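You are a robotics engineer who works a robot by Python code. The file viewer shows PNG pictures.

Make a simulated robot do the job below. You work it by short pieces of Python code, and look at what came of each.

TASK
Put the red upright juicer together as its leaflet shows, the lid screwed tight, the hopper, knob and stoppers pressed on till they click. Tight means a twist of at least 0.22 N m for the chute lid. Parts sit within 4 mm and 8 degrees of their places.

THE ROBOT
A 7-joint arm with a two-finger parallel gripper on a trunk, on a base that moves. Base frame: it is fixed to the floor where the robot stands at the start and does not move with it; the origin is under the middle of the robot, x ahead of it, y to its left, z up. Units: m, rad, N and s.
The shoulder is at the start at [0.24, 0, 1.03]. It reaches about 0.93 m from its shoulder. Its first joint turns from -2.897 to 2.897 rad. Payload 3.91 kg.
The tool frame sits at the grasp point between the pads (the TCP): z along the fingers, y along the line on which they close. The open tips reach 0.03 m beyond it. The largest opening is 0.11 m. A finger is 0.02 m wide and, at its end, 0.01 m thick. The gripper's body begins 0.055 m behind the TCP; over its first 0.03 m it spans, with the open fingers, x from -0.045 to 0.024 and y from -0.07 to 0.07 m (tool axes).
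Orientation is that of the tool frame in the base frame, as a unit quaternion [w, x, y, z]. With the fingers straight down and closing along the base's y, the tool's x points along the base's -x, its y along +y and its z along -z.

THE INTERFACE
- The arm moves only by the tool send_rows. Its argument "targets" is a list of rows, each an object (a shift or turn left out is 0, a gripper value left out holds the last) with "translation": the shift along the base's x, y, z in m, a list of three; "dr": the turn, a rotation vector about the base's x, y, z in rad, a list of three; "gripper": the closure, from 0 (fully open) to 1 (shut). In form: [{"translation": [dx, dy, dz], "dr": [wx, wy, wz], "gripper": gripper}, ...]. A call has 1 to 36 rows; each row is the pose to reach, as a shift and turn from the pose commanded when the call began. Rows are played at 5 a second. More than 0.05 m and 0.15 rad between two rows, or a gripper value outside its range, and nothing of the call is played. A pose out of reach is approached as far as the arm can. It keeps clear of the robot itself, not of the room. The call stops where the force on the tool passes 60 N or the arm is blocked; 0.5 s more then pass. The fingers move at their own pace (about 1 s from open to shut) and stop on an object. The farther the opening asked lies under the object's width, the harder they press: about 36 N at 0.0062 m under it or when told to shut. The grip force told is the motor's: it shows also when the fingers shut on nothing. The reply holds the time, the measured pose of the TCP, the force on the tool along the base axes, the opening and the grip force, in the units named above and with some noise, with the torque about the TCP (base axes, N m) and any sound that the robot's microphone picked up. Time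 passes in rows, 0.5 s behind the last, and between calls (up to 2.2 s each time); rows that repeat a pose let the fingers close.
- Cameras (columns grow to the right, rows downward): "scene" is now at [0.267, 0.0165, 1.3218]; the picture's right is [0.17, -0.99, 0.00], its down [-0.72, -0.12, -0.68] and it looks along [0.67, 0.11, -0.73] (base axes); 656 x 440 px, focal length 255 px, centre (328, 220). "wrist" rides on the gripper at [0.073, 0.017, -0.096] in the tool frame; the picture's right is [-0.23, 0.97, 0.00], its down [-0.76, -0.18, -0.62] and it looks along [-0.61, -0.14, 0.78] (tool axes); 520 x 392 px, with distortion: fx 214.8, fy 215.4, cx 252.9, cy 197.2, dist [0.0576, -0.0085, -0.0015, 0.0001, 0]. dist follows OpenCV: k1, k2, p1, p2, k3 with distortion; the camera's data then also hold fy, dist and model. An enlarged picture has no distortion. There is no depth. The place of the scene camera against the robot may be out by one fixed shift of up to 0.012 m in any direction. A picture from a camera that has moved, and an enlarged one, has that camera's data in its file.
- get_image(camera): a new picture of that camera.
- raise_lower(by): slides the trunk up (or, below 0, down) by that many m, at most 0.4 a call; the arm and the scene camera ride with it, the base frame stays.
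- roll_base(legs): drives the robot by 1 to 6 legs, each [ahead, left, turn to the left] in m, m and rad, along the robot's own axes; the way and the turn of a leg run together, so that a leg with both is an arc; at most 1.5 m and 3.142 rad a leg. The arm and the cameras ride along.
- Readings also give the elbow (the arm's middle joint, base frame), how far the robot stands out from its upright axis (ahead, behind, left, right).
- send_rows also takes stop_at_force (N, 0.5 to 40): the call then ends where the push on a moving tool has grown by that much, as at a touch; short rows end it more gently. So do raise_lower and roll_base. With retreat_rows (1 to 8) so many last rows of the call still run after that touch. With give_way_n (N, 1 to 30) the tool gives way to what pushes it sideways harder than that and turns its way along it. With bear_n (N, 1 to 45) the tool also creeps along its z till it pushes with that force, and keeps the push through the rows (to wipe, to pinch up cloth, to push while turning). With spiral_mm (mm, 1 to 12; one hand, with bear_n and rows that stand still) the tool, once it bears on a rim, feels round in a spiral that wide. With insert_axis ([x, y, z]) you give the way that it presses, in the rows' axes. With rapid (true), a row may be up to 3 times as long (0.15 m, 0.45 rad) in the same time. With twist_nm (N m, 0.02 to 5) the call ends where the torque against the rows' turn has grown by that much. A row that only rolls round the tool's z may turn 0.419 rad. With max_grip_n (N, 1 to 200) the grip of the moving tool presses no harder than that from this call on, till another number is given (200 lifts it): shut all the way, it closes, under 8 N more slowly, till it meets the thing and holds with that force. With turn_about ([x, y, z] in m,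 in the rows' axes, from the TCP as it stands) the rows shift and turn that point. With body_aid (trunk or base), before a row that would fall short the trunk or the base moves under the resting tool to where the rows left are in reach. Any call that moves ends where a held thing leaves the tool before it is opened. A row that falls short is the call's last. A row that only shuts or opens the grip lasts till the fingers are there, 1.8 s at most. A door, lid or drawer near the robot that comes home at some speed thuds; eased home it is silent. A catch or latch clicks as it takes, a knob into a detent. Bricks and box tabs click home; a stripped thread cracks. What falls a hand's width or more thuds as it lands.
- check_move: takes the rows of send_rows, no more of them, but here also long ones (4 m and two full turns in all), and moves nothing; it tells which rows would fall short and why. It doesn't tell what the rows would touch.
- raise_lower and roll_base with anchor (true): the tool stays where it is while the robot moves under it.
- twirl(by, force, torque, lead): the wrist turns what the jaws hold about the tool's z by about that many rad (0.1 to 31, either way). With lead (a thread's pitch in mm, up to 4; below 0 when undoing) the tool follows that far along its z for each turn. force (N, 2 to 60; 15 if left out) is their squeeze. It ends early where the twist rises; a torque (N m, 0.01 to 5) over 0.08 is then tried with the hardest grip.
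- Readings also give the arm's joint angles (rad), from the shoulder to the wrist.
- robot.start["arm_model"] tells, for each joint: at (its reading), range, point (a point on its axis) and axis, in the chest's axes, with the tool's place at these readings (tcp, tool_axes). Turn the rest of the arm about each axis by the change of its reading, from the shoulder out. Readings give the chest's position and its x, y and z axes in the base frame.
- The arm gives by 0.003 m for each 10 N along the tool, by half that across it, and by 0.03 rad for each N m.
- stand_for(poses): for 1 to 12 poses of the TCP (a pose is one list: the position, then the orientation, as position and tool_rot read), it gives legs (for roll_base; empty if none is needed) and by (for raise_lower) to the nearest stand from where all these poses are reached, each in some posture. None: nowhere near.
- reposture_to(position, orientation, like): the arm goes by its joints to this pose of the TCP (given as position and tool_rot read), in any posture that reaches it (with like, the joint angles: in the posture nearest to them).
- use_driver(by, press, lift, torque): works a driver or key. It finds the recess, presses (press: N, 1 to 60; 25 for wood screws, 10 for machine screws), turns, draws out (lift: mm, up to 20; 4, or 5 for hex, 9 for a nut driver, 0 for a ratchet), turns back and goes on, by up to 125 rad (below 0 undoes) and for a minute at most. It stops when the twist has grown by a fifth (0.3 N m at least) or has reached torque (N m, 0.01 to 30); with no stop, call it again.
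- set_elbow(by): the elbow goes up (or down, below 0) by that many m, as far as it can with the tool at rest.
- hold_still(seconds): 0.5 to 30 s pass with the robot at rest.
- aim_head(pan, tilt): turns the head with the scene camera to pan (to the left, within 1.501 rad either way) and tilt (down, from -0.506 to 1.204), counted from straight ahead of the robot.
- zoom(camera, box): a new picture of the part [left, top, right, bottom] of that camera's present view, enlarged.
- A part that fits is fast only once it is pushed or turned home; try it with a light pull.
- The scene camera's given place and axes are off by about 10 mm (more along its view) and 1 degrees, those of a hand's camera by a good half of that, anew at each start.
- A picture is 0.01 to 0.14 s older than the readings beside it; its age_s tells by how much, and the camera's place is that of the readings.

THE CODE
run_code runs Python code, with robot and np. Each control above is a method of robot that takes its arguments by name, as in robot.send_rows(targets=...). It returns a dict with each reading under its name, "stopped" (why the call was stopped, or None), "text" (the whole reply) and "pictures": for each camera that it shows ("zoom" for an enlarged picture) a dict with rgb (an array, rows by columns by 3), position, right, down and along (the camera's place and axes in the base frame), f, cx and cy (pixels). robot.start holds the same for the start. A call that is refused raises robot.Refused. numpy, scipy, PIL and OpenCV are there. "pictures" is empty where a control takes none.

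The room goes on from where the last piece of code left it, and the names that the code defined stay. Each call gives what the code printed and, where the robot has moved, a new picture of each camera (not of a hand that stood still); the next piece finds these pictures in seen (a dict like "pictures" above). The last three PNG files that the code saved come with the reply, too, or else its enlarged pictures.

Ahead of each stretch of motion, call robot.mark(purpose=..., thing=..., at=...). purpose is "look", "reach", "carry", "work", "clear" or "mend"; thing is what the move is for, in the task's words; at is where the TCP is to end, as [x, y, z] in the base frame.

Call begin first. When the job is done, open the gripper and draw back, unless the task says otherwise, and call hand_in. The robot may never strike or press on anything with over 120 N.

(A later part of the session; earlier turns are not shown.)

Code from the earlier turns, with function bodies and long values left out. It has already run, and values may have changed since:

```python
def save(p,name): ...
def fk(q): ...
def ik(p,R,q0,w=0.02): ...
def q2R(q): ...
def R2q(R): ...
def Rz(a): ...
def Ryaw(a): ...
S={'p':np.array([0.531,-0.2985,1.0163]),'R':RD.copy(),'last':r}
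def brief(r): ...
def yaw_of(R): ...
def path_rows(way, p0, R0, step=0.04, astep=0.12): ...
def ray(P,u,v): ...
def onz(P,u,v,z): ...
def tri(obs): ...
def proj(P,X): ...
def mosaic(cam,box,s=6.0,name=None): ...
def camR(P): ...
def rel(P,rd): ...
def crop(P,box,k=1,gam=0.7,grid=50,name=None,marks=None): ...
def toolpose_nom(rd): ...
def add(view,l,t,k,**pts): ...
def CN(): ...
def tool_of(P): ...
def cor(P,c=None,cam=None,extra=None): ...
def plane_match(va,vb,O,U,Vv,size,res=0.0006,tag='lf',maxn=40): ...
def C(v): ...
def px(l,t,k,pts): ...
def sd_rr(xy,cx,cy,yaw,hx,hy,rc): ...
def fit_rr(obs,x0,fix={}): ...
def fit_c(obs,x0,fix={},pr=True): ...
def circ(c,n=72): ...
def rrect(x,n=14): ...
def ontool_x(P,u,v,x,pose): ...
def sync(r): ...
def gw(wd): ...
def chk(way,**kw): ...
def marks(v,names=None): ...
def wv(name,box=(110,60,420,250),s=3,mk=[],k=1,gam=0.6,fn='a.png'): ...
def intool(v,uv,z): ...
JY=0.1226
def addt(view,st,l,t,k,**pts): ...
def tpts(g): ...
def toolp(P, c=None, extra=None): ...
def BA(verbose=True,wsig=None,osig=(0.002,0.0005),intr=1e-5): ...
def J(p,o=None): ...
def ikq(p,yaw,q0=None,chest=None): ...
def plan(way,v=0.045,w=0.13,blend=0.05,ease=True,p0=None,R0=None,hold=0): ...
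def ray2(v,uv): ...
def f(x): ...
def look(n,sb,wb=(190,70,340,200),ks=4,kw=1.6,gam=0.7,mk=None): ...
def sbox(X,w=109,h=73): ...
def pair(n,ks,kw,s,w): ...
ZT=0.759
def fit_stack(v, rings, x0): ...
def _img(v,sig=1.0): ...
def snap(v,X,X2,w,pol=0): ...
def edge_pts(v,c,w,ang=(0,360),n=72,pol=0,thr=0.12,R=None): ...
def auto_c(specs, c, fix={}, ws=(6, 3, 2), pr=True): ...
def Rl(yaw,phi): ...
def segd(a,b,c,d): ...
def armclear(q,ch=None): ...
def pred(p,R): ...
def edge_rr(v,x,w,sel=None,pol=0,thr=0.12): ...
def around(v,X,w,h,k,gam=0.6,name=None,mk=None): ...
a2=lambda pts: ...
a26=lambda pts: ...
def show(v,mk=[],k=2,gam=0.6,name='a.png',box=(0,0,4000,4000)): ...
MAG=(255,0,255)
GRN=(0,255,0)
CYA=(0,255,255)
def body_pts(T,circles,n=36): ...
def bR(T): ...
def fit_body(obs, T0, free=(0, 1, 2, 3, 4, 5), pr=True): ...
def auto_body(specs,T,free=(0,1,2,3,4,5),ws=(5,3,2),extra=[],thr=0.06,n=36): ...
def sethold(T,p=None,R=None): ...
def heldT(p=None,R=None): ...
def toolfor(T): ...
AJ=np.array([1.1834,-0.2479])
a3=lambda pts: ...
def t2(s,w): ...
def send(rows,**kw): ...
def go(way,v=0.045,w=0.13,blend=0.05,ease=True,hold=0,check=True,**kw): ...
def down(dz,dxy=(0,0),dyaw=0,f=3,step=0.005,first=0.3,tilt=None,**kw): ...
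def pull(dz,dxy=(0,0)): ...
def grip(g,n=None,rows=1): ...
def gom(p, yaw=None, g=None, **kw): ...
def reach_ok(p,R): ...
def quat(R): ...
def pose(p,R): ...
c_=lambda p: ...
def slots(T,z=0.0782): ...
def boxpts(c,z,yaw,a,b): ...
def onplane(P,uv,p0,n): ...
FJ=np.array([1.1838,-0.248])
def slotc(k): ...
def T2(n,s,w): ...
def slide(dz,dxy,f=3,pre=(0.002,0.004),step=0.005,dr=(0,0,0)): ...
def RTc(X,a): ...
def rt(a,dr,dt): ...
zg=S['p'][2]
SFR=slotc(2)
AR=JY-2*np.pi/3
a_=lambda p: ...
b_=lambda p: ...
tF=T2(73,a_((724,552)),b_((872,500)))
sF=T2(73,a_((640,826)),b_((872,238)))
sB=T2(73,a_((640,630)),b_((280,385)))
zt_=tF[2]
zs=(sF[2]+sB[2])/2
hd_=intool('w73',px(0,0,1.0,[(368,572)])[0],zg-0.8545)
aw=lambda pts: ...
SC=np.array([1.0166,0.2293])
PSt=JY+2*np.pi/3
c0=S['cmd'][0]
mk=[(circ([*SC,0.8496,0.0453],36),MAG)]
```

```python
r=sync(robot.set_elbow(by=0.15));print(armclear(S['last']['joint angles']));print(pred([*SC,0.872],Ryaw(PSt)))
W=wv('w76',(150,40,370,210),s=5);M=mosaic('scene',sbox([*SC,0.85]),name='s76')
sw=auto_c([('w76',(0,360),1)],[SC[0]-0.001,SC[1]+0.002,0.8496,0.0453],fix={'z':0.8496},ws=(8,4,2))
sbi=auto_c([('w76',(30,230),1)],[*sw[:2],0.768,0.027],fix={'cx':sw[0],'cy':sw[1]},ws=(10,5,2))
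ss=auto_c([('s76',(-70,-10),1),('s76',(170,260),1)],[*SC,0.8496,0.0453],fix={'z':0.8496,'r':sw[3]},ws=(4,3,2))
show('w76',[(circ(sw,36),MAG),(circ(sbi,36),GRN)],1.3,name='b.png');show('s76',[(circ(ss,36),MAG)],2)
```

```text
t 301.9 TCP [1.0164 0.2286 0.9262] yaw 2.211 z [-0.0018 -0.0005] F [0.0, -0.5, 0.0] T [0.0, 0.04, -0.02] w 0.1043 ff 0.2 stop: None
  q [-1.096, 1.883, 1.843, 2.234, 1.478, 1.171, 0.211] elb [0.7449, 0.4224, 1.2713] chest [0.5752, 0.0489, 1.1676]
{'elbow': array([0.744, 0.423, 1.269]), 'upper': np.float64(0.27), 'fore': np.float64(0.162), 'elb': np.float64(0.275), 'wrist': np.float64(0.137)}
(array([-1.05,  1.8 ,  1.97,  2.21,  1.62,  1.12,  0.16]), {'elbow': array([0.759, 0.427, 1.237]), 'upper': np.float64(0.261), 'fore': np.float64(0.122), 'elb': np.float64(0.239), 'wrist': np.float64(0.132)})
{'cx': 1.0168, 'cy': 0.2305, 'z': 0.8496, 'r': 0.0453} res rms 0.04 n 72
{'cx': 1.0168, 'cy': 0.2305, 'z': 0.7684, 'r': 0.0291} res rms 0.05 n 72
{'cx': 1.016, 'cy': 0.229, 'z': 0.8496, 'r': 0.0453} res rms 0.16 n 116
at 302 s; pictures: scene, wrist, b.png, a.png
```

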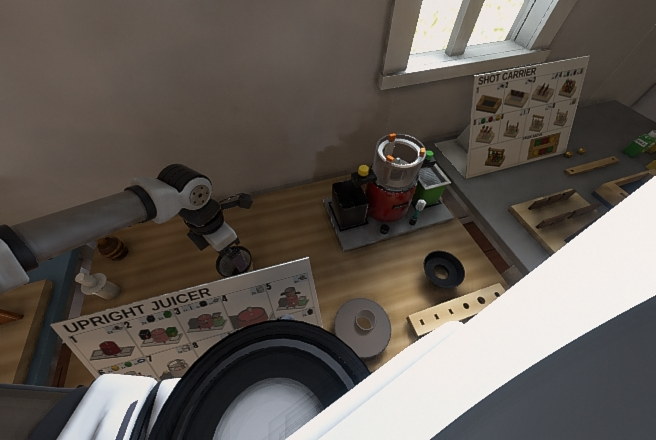

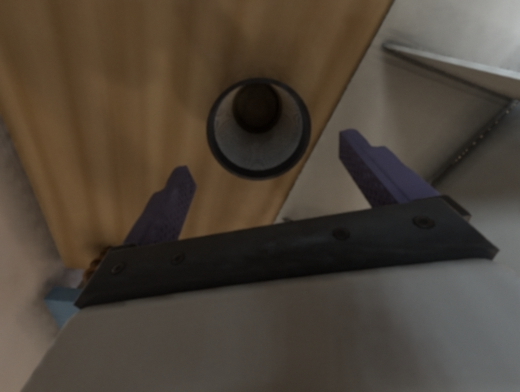

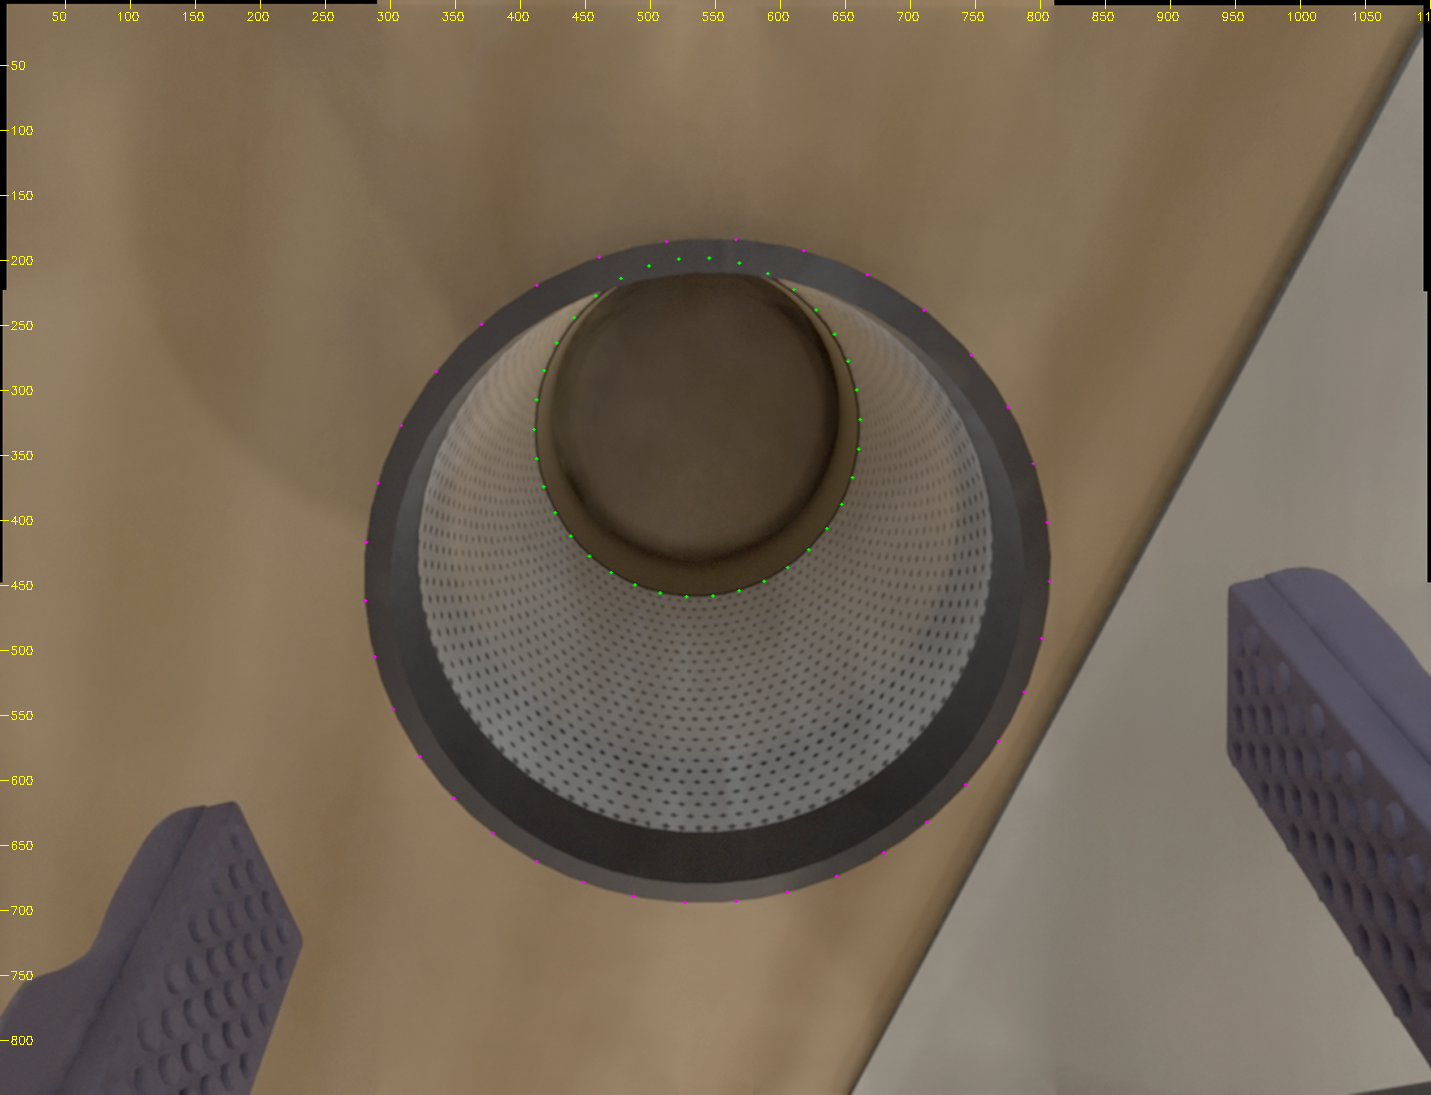

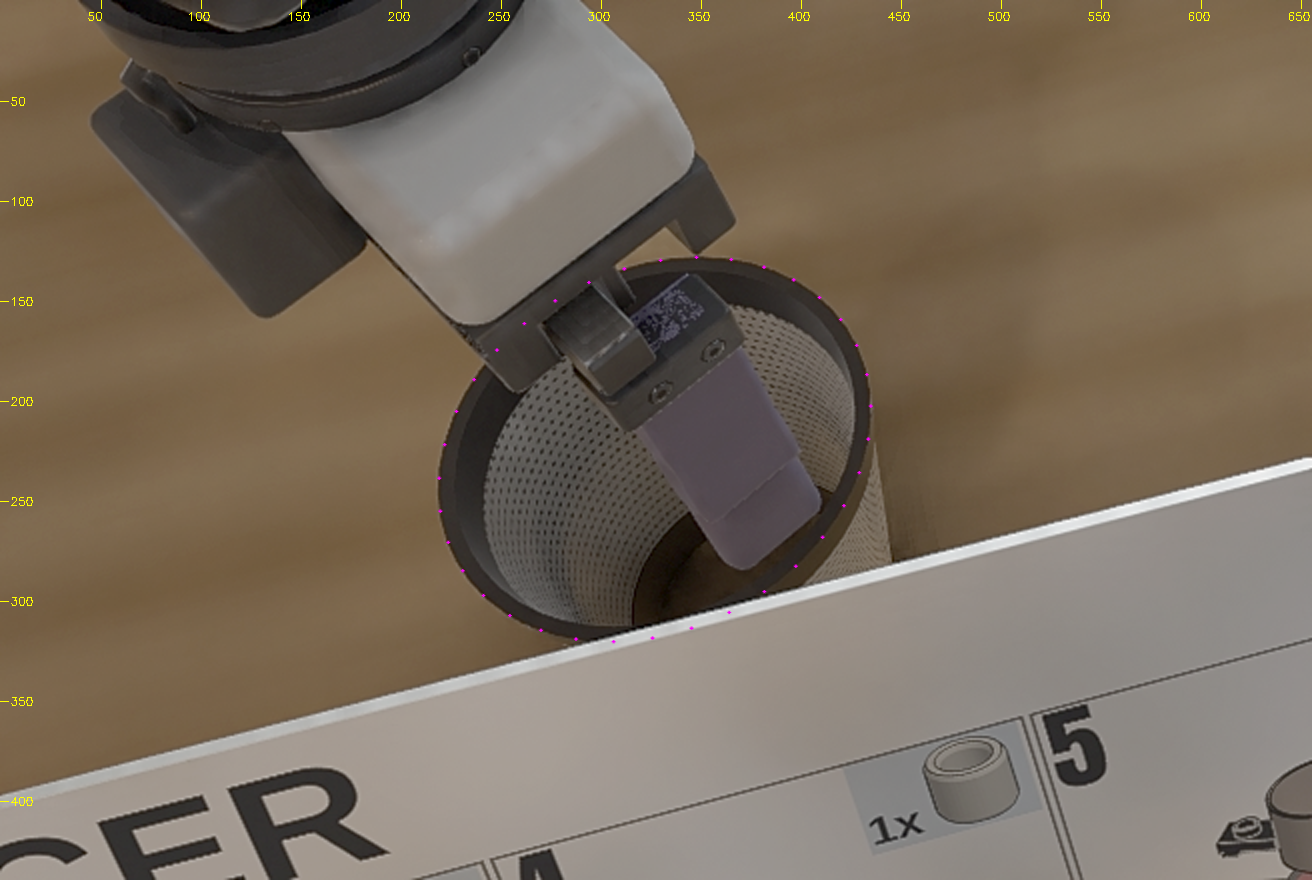

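```python
r=gom([sw[0]-0.0003,sw[1]-0.0005,0.8708],PSt,gw(0.102),v=0.022)
print(armclear(S['last']['joint angles']))
r=grip(1.0,18)
W=wv('w77',(140,50,390,250),s=5)
sw=auto_c([('w77',(-110,20),1),('w77',(90,165),1)],[*sw[:2],0.8496,0.0453],fix={'z':0.8496,'r':0.0453},ws=(8,4,2))
sb_=auto_c([('w77',(30,230),1)],[*sw[:2],0.7684,0.0291],fix={'z':0.7684,'r':0.0291},ws=(8,4,2))
show('w77',[(circ(sw,36),MAG),(circ(sb_,36),GRN)],1.2,name='b.png')
sethold(np.array([*sw[:2],ZT,0,0,0]))
```

```text
t 303.3 TCP [1.0157 0.2304 0.8694] yaw 2.219 z [-0.003  -0.0016] F [-0.5, -0.7, -1.1] T [0.02, 0.0, 0.02] w 0.1022 ff 0.0 stop: None
  q [-1.051, 1.799, 1.974, 2.199, 1.614, 1.115, 0.166] elb [0.7575, 0.4261, 1.236] chest [0.5753, 0.0491, 1.1675]
  >> joints allow a turn about the tool's z of: [2.793, -3.142]
  meas-cmd mm [-1.  -0.3 -0.2] [-0.0016  0.003   0.0015]
{'elbow': array([0.759, 0.428, 1.235]), 'upper': np.float64(0.261), 'fore': np.float64(0.121), 'elb': np.float64(0.238), 'wrist': np.float64(0.132)}
t 304.5 TCP [1.0157 0.2305 0.8697] yaw 2.218 z [-0.0026 -0.0015] F [-0.6, -0.1, -0.2] T [0.0, 0.0, -0.04] w 0.0902 ff 16.7 stop: None
  q [-1.051, 1.799, 1.974, 2.201, 1.614, 1.115, 0.168] elb [0.7575, 0.4261, 1.236] chest [0.5752, 0.0491, 1.1675]
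  >> mean force: [-0.02, 0.01, 0.4]
  >> joints allow a turn about the tool's z of: [2.793, -3.142]
{'cx': 1.0159, 'cy': 0.2303, 'z': 0.8496, 'r': 0.0453} res rms 0.15 n 142
{'cx': 1.0159, 'cy': 0.2305, 'z': 0.7684, 'r': 0.0291} res rms 0.05 n 72
held at [ 0.0004 -0.0004  0.1107]
at 305 s; pictures: scene, wrist, a.png, b.png
```

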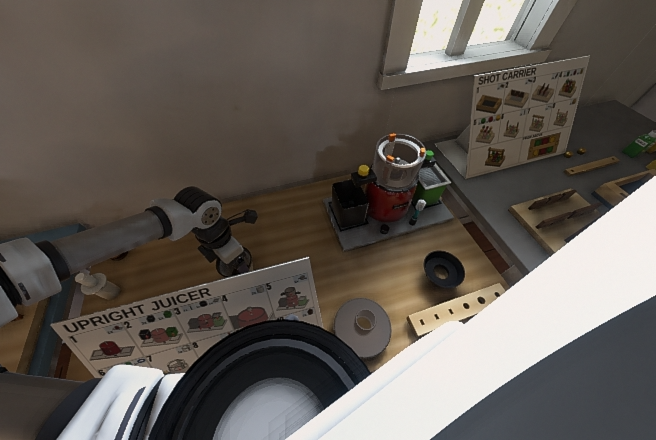

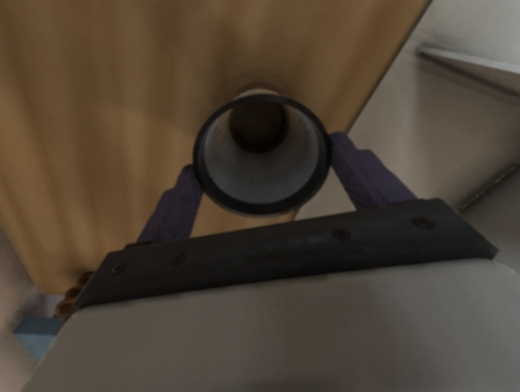

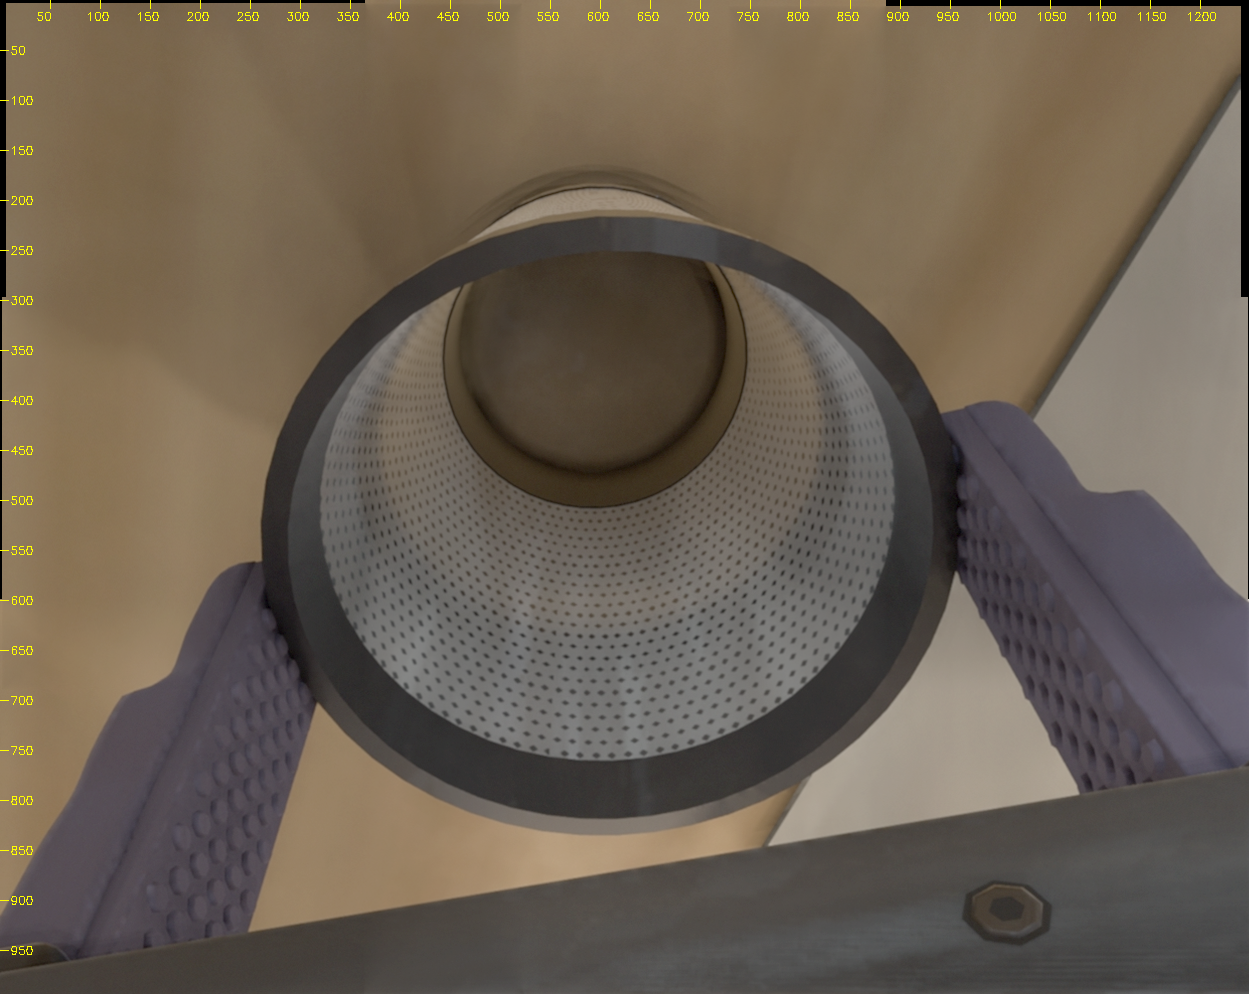

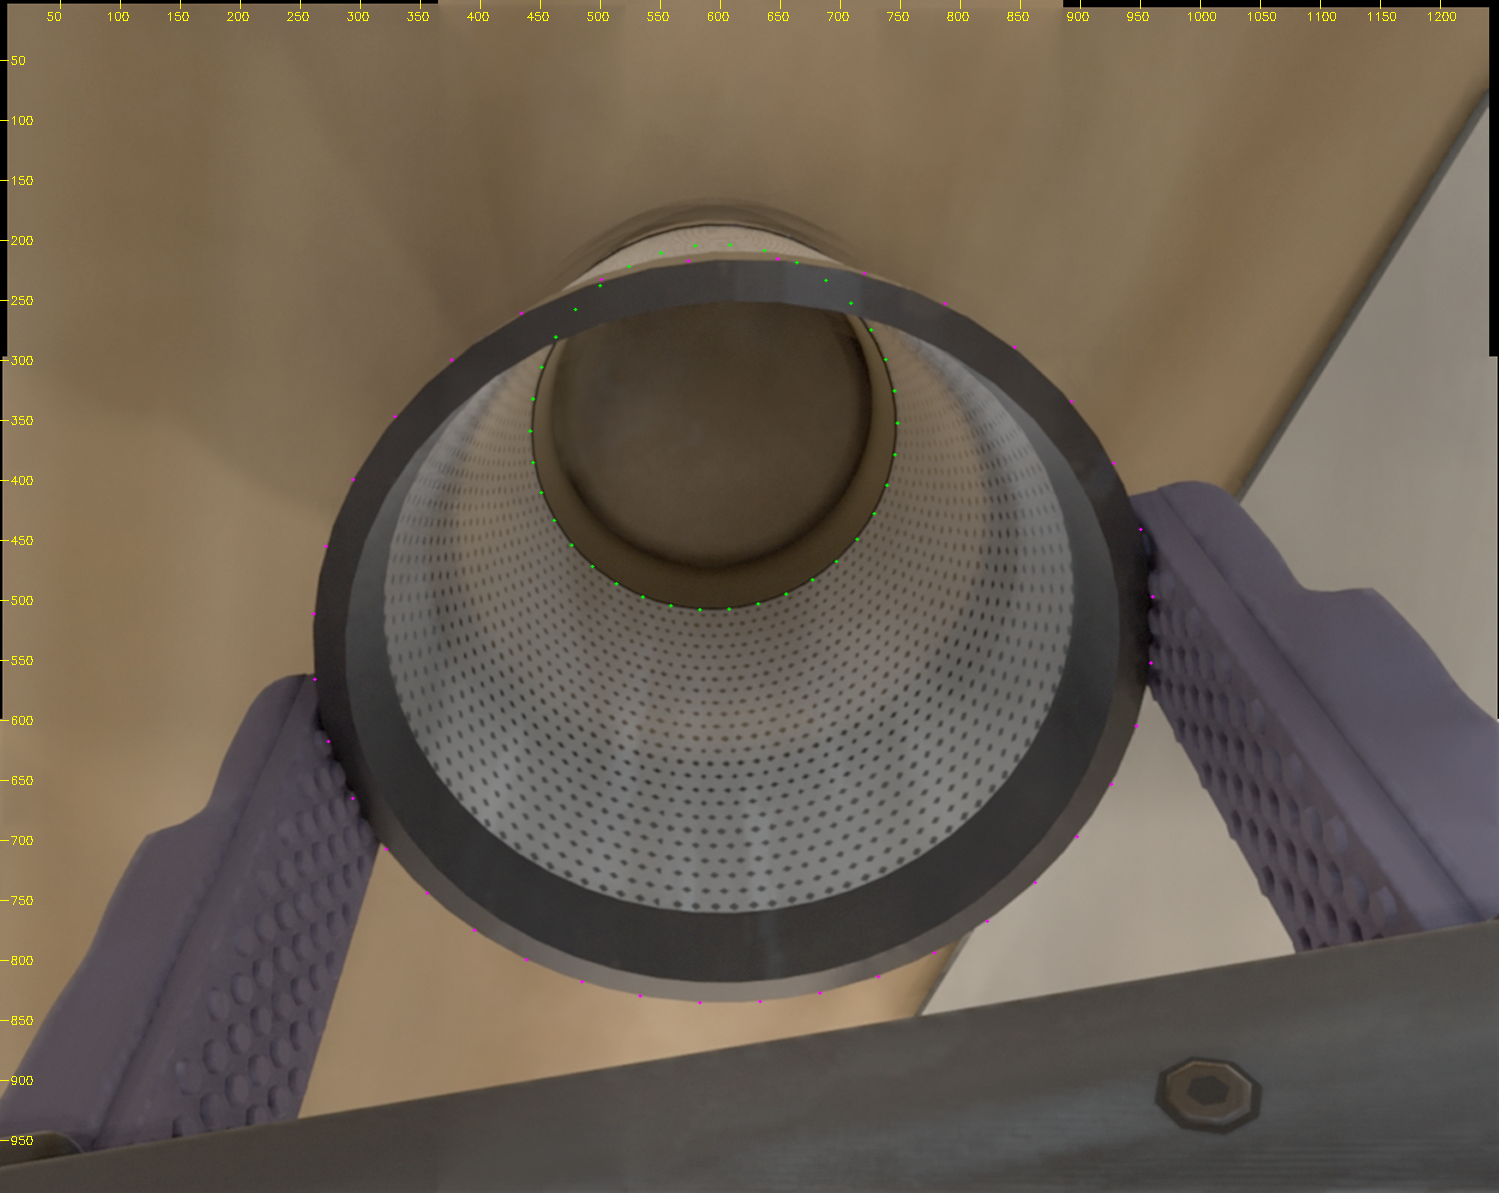

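```python
robot.mark(purpose='carry',thing='strainer',at=[*AJ,1.024])
pA,RA=toolfor([*FJ,0.945,0,0,0]);pA=np.array([pA[0]-0.0003,pA[1],pA[2]])
c0=S['cmd'][0]
r=go([(c0+[0.02,0,0.16],None,None),([1.14,-0.06,1.15],RA,None),([pA[0],pA[1],1.15],None,None),([pA[0],pA[1],1.10],None,None),(pA,None,None)],v=0.04,blend=[0.07,0.07,0.025,0.01])
Th=heldT();print(Th)
sRim=(0,0,0.0906,0.0453);sB=(0,0,0.0094,0.0291)
mk=[(body_pts(Th,[sRim,sB]),MAG),(circ([*AJ,0.9686,0.0045],12),GRN),(circ([*FJ,0.992,0.0485]),CYA)]
W=wv('w78',(140,50,390,250),s=5,mk=mk,k=1.2,fn='b.png');M=mosaic('scene',sbox([*AJ,1.0]),name='s78');show('s78',mk,2.4)
```

```text
t 309.1 TCP [ 1.1826 -0.2472  1.0557] yaw 2.220 z [-0.0045 -0.0019] F [0.3, 0.6, -0.2] T [-0.05, -0.01, -0.01] w 0.0902 ff 16.5 stop: None
  q [0.276, 1.82, 1.646, 1.285, 1.307, 1.573, -0.272] elb [1.0201, 0.0767, 1.2523] chest [0.5749, 0.0495, 1.1664]
  >> joints allow a turn about the tool's z of: [3.142, -2.793]
  meas-cmd mm [-0.7  0.6  0. ] [-0.0004  0.0019  0.0018]
[ 1.1826 -0.2474  0.945  -0.0004  0.0019  0.0018]
at 309 s; pictures: scene, wrist, b.png, a.png
```

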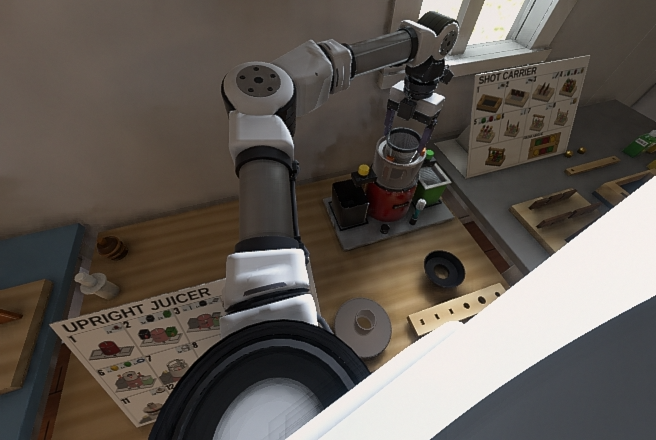

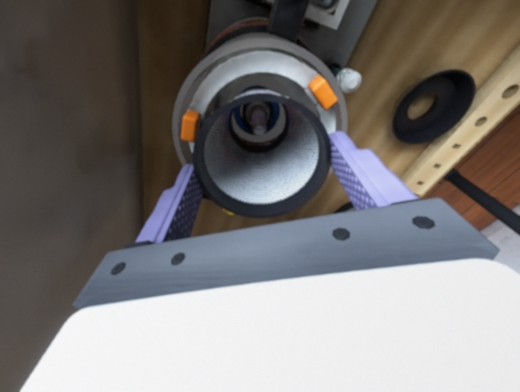

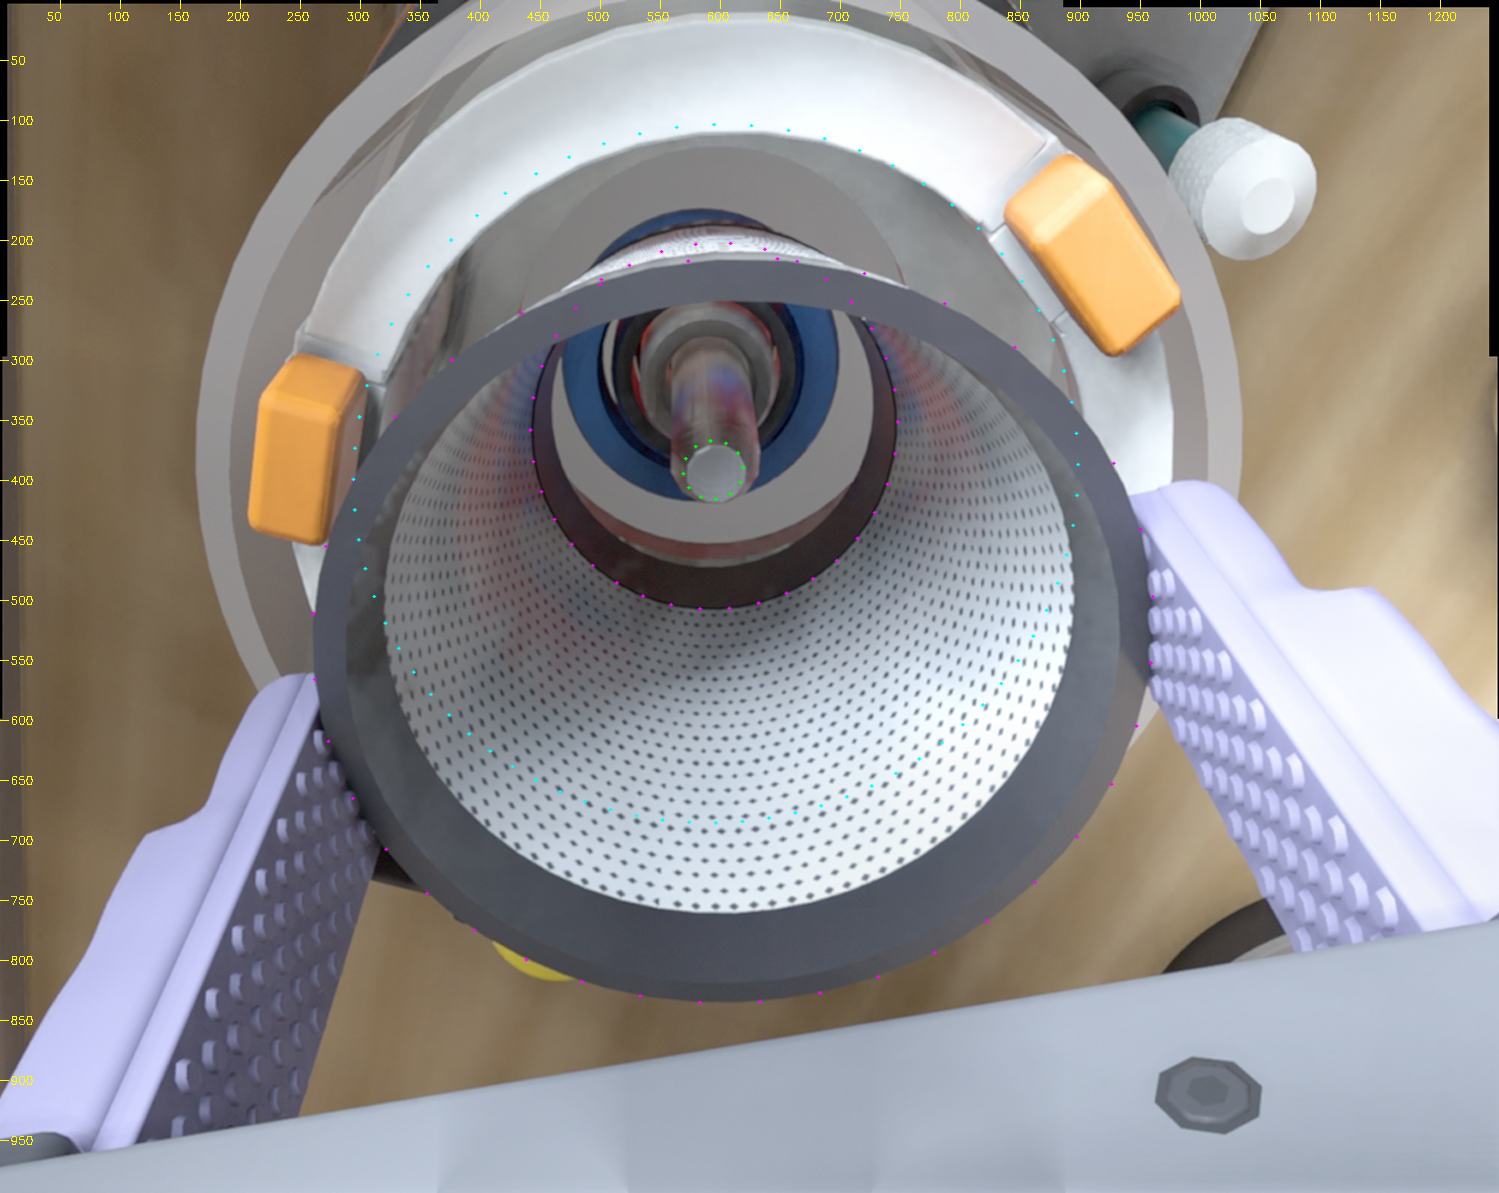

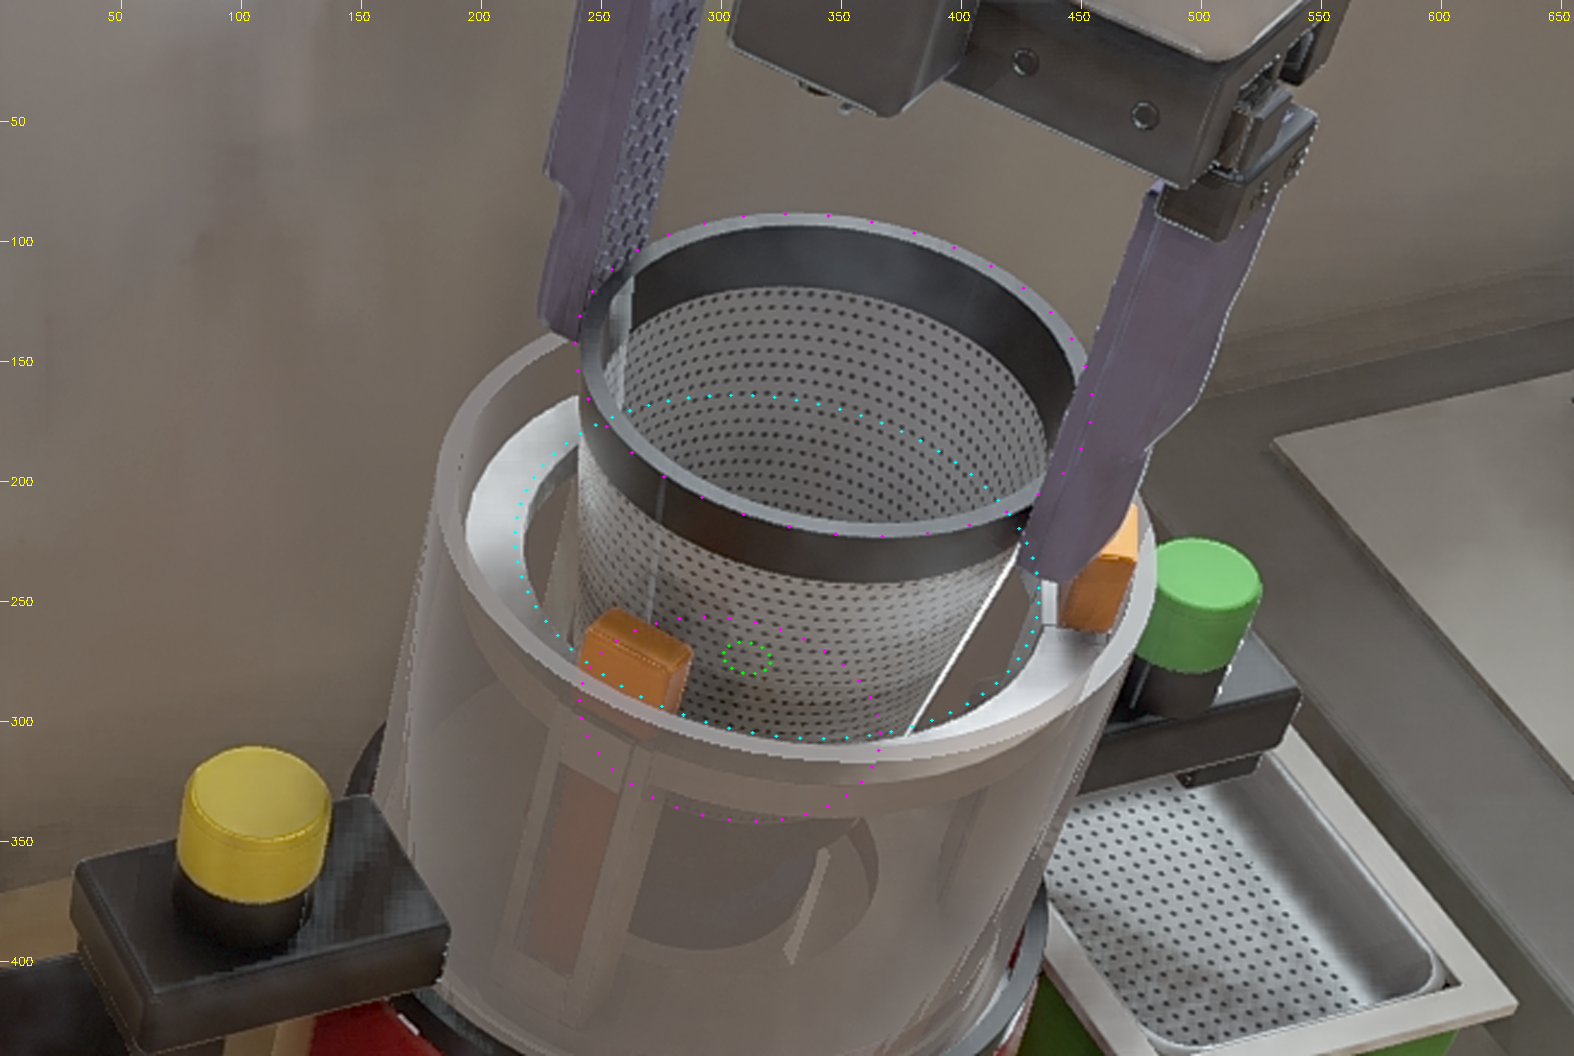

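```python
r=slide(0.037,(0.0002,-0.0003),f=3,pre=(0.004,0.009))
Th=heldT();print(Th)
mk=[(body_pts(Th,[sRim,sB]),MAG),(circ([*AJ,0.9686,0.0045],12),GRN)]
W=wv('w79',(140,50,390,250),s=5,mk=mk,k=1.2,fn='b.png');M=mosaic('scene',sbox([*AJ,1.0]),name='s79');show('s79',mk,2.4)
```

```text
t 311.4 TCP [ 1.1822 -0.248   1.0245] yaw 2.219 z [-0.0017 -0.0014] F [-0.1, 0.2, 0.9] T [0.04, -0.02, 0.03] w 0.0902 ff 17.4 stop: stopped in row 8: the force on the tool changed by as much as was asked; the commanded pose now lies on the row's line, as far along as the tool got
  q [0.274, 1.782, 1.676, 1.304, 1.339, 1.529, -0.284] elb [1.0215, 0.0771, 1.2376] chest [0.5748, 0.0494, 1.1664]
  >> joints allow a turn about the tool's z of: [3.316, -2.793]
  >> stopped in row 8: the force on the tool changed by as much as was asked; the commanded pose now lies on the row's line, as far along as the tool got
[ 1.1826 -0.2482  0.9138  0.0001 -0.0009  0.0007]
at 311 s; pictures: scene, wrist, b.png, a.png
```

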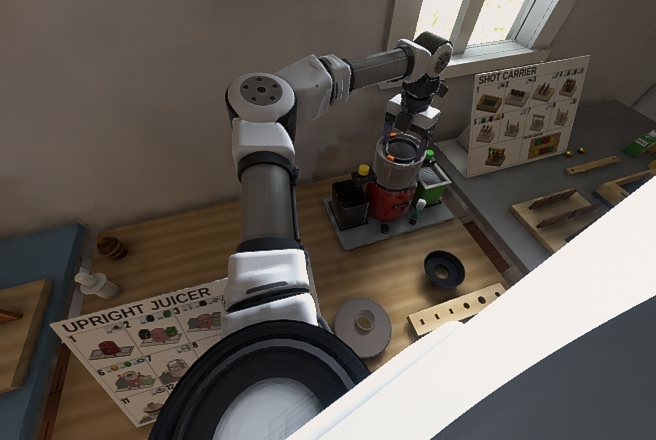

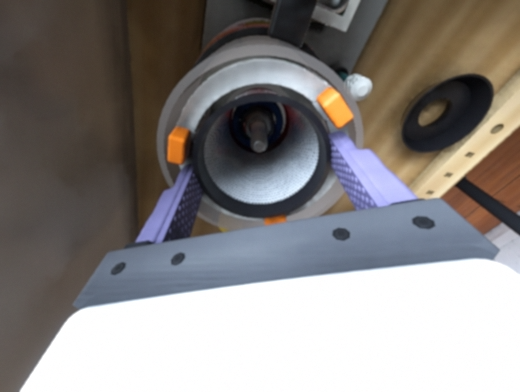

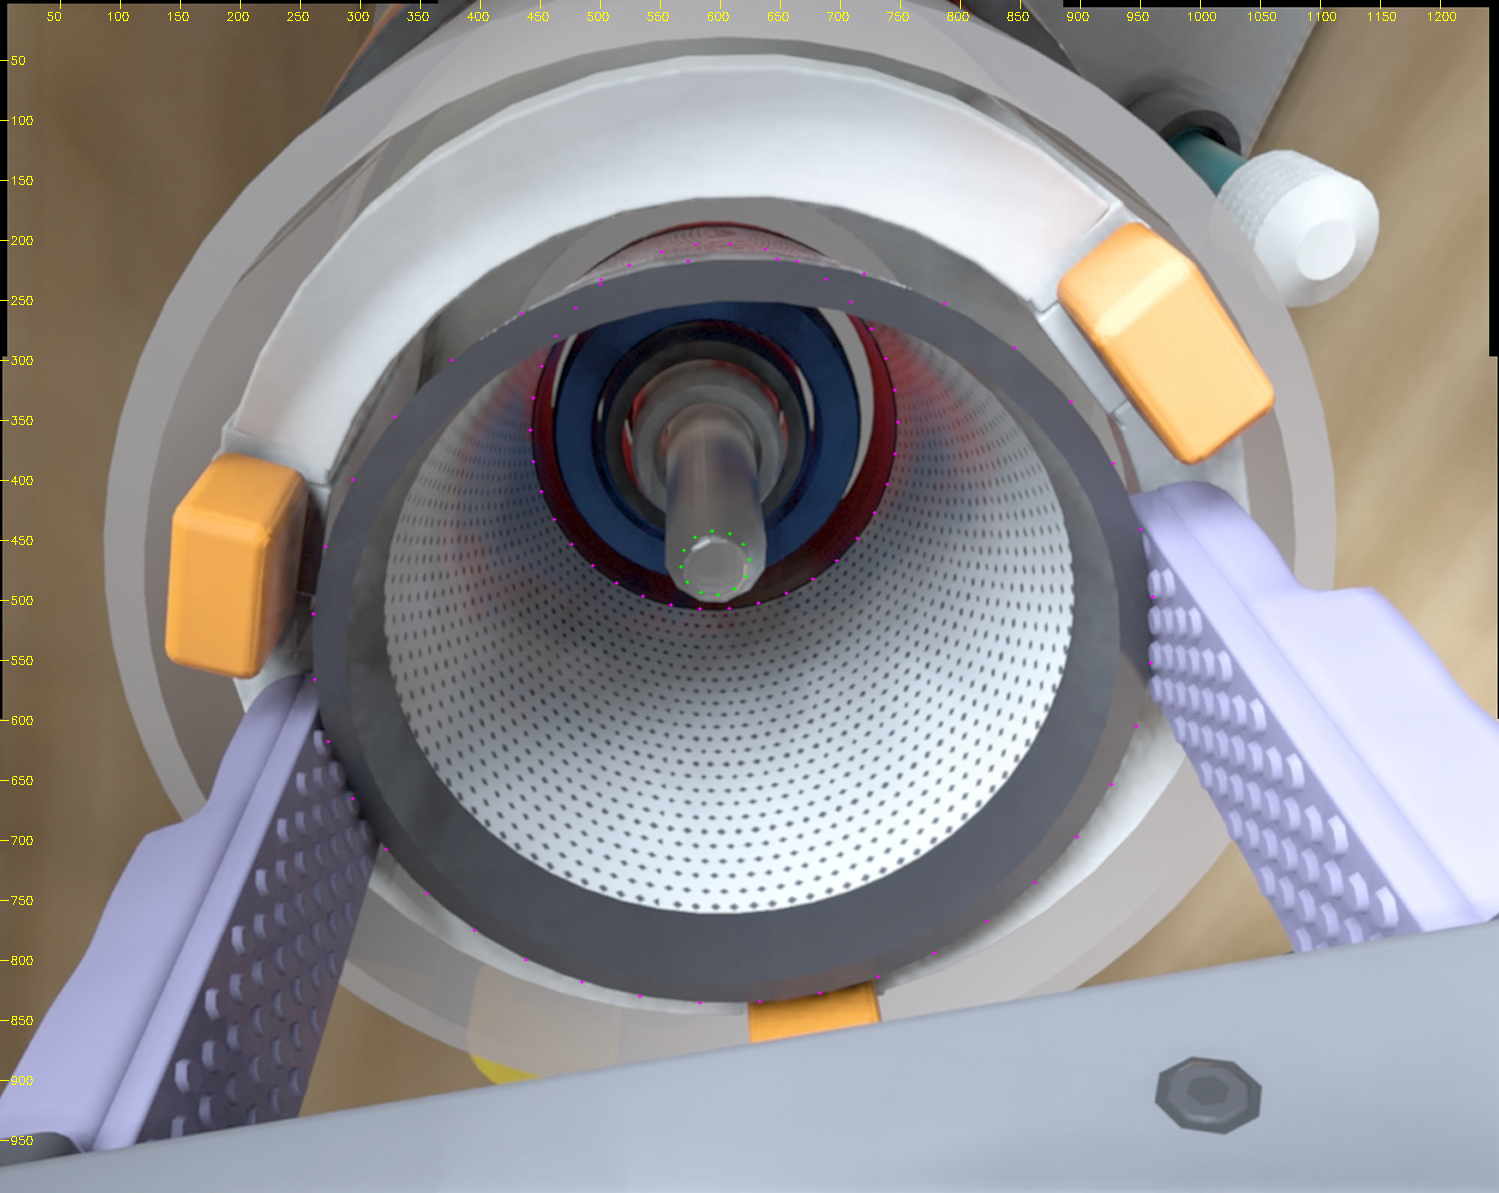

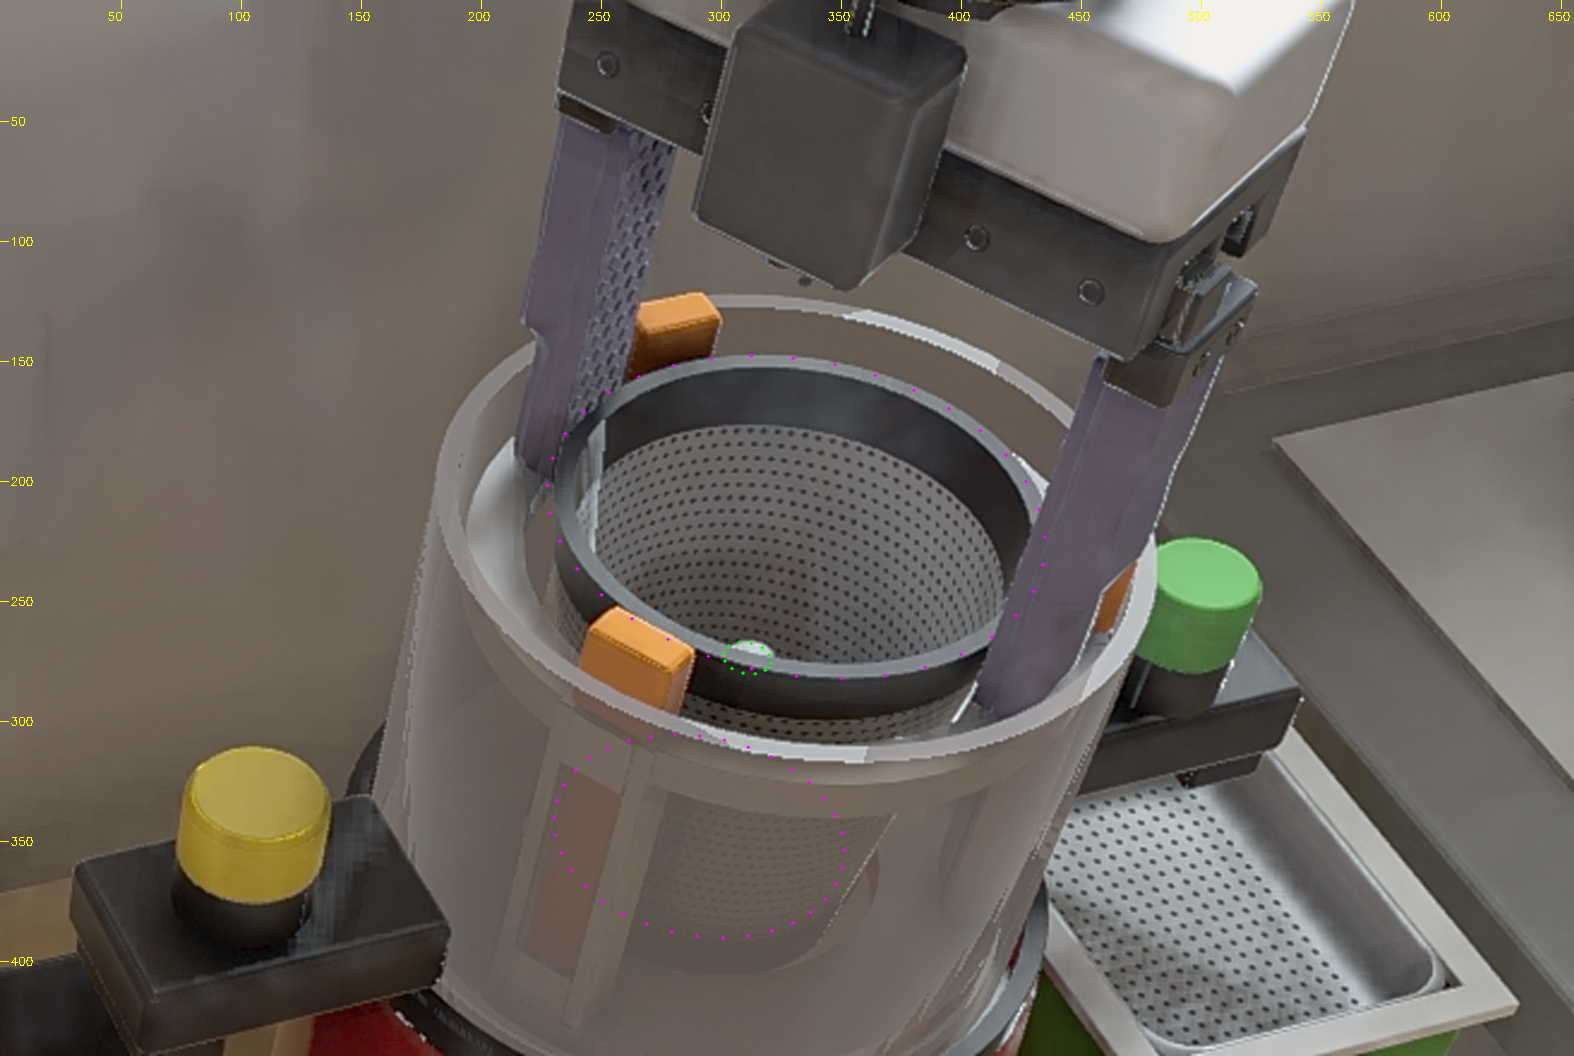

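```python
AU_=[1.157,0.596,0.81]
around('s32b',AU_,260,260,5,gam=0.5,name='a.png');show('w56b',[],1.6,gam=0.5,name='b.png');around('s1',AU_,200,200,6,gam=0.5,name='c.png');
```

```text
s32b l,t 116 29 k 5
s1 l,t 340 137 k 6
at 311 s; pictures: a.png, b.png, c.png
```

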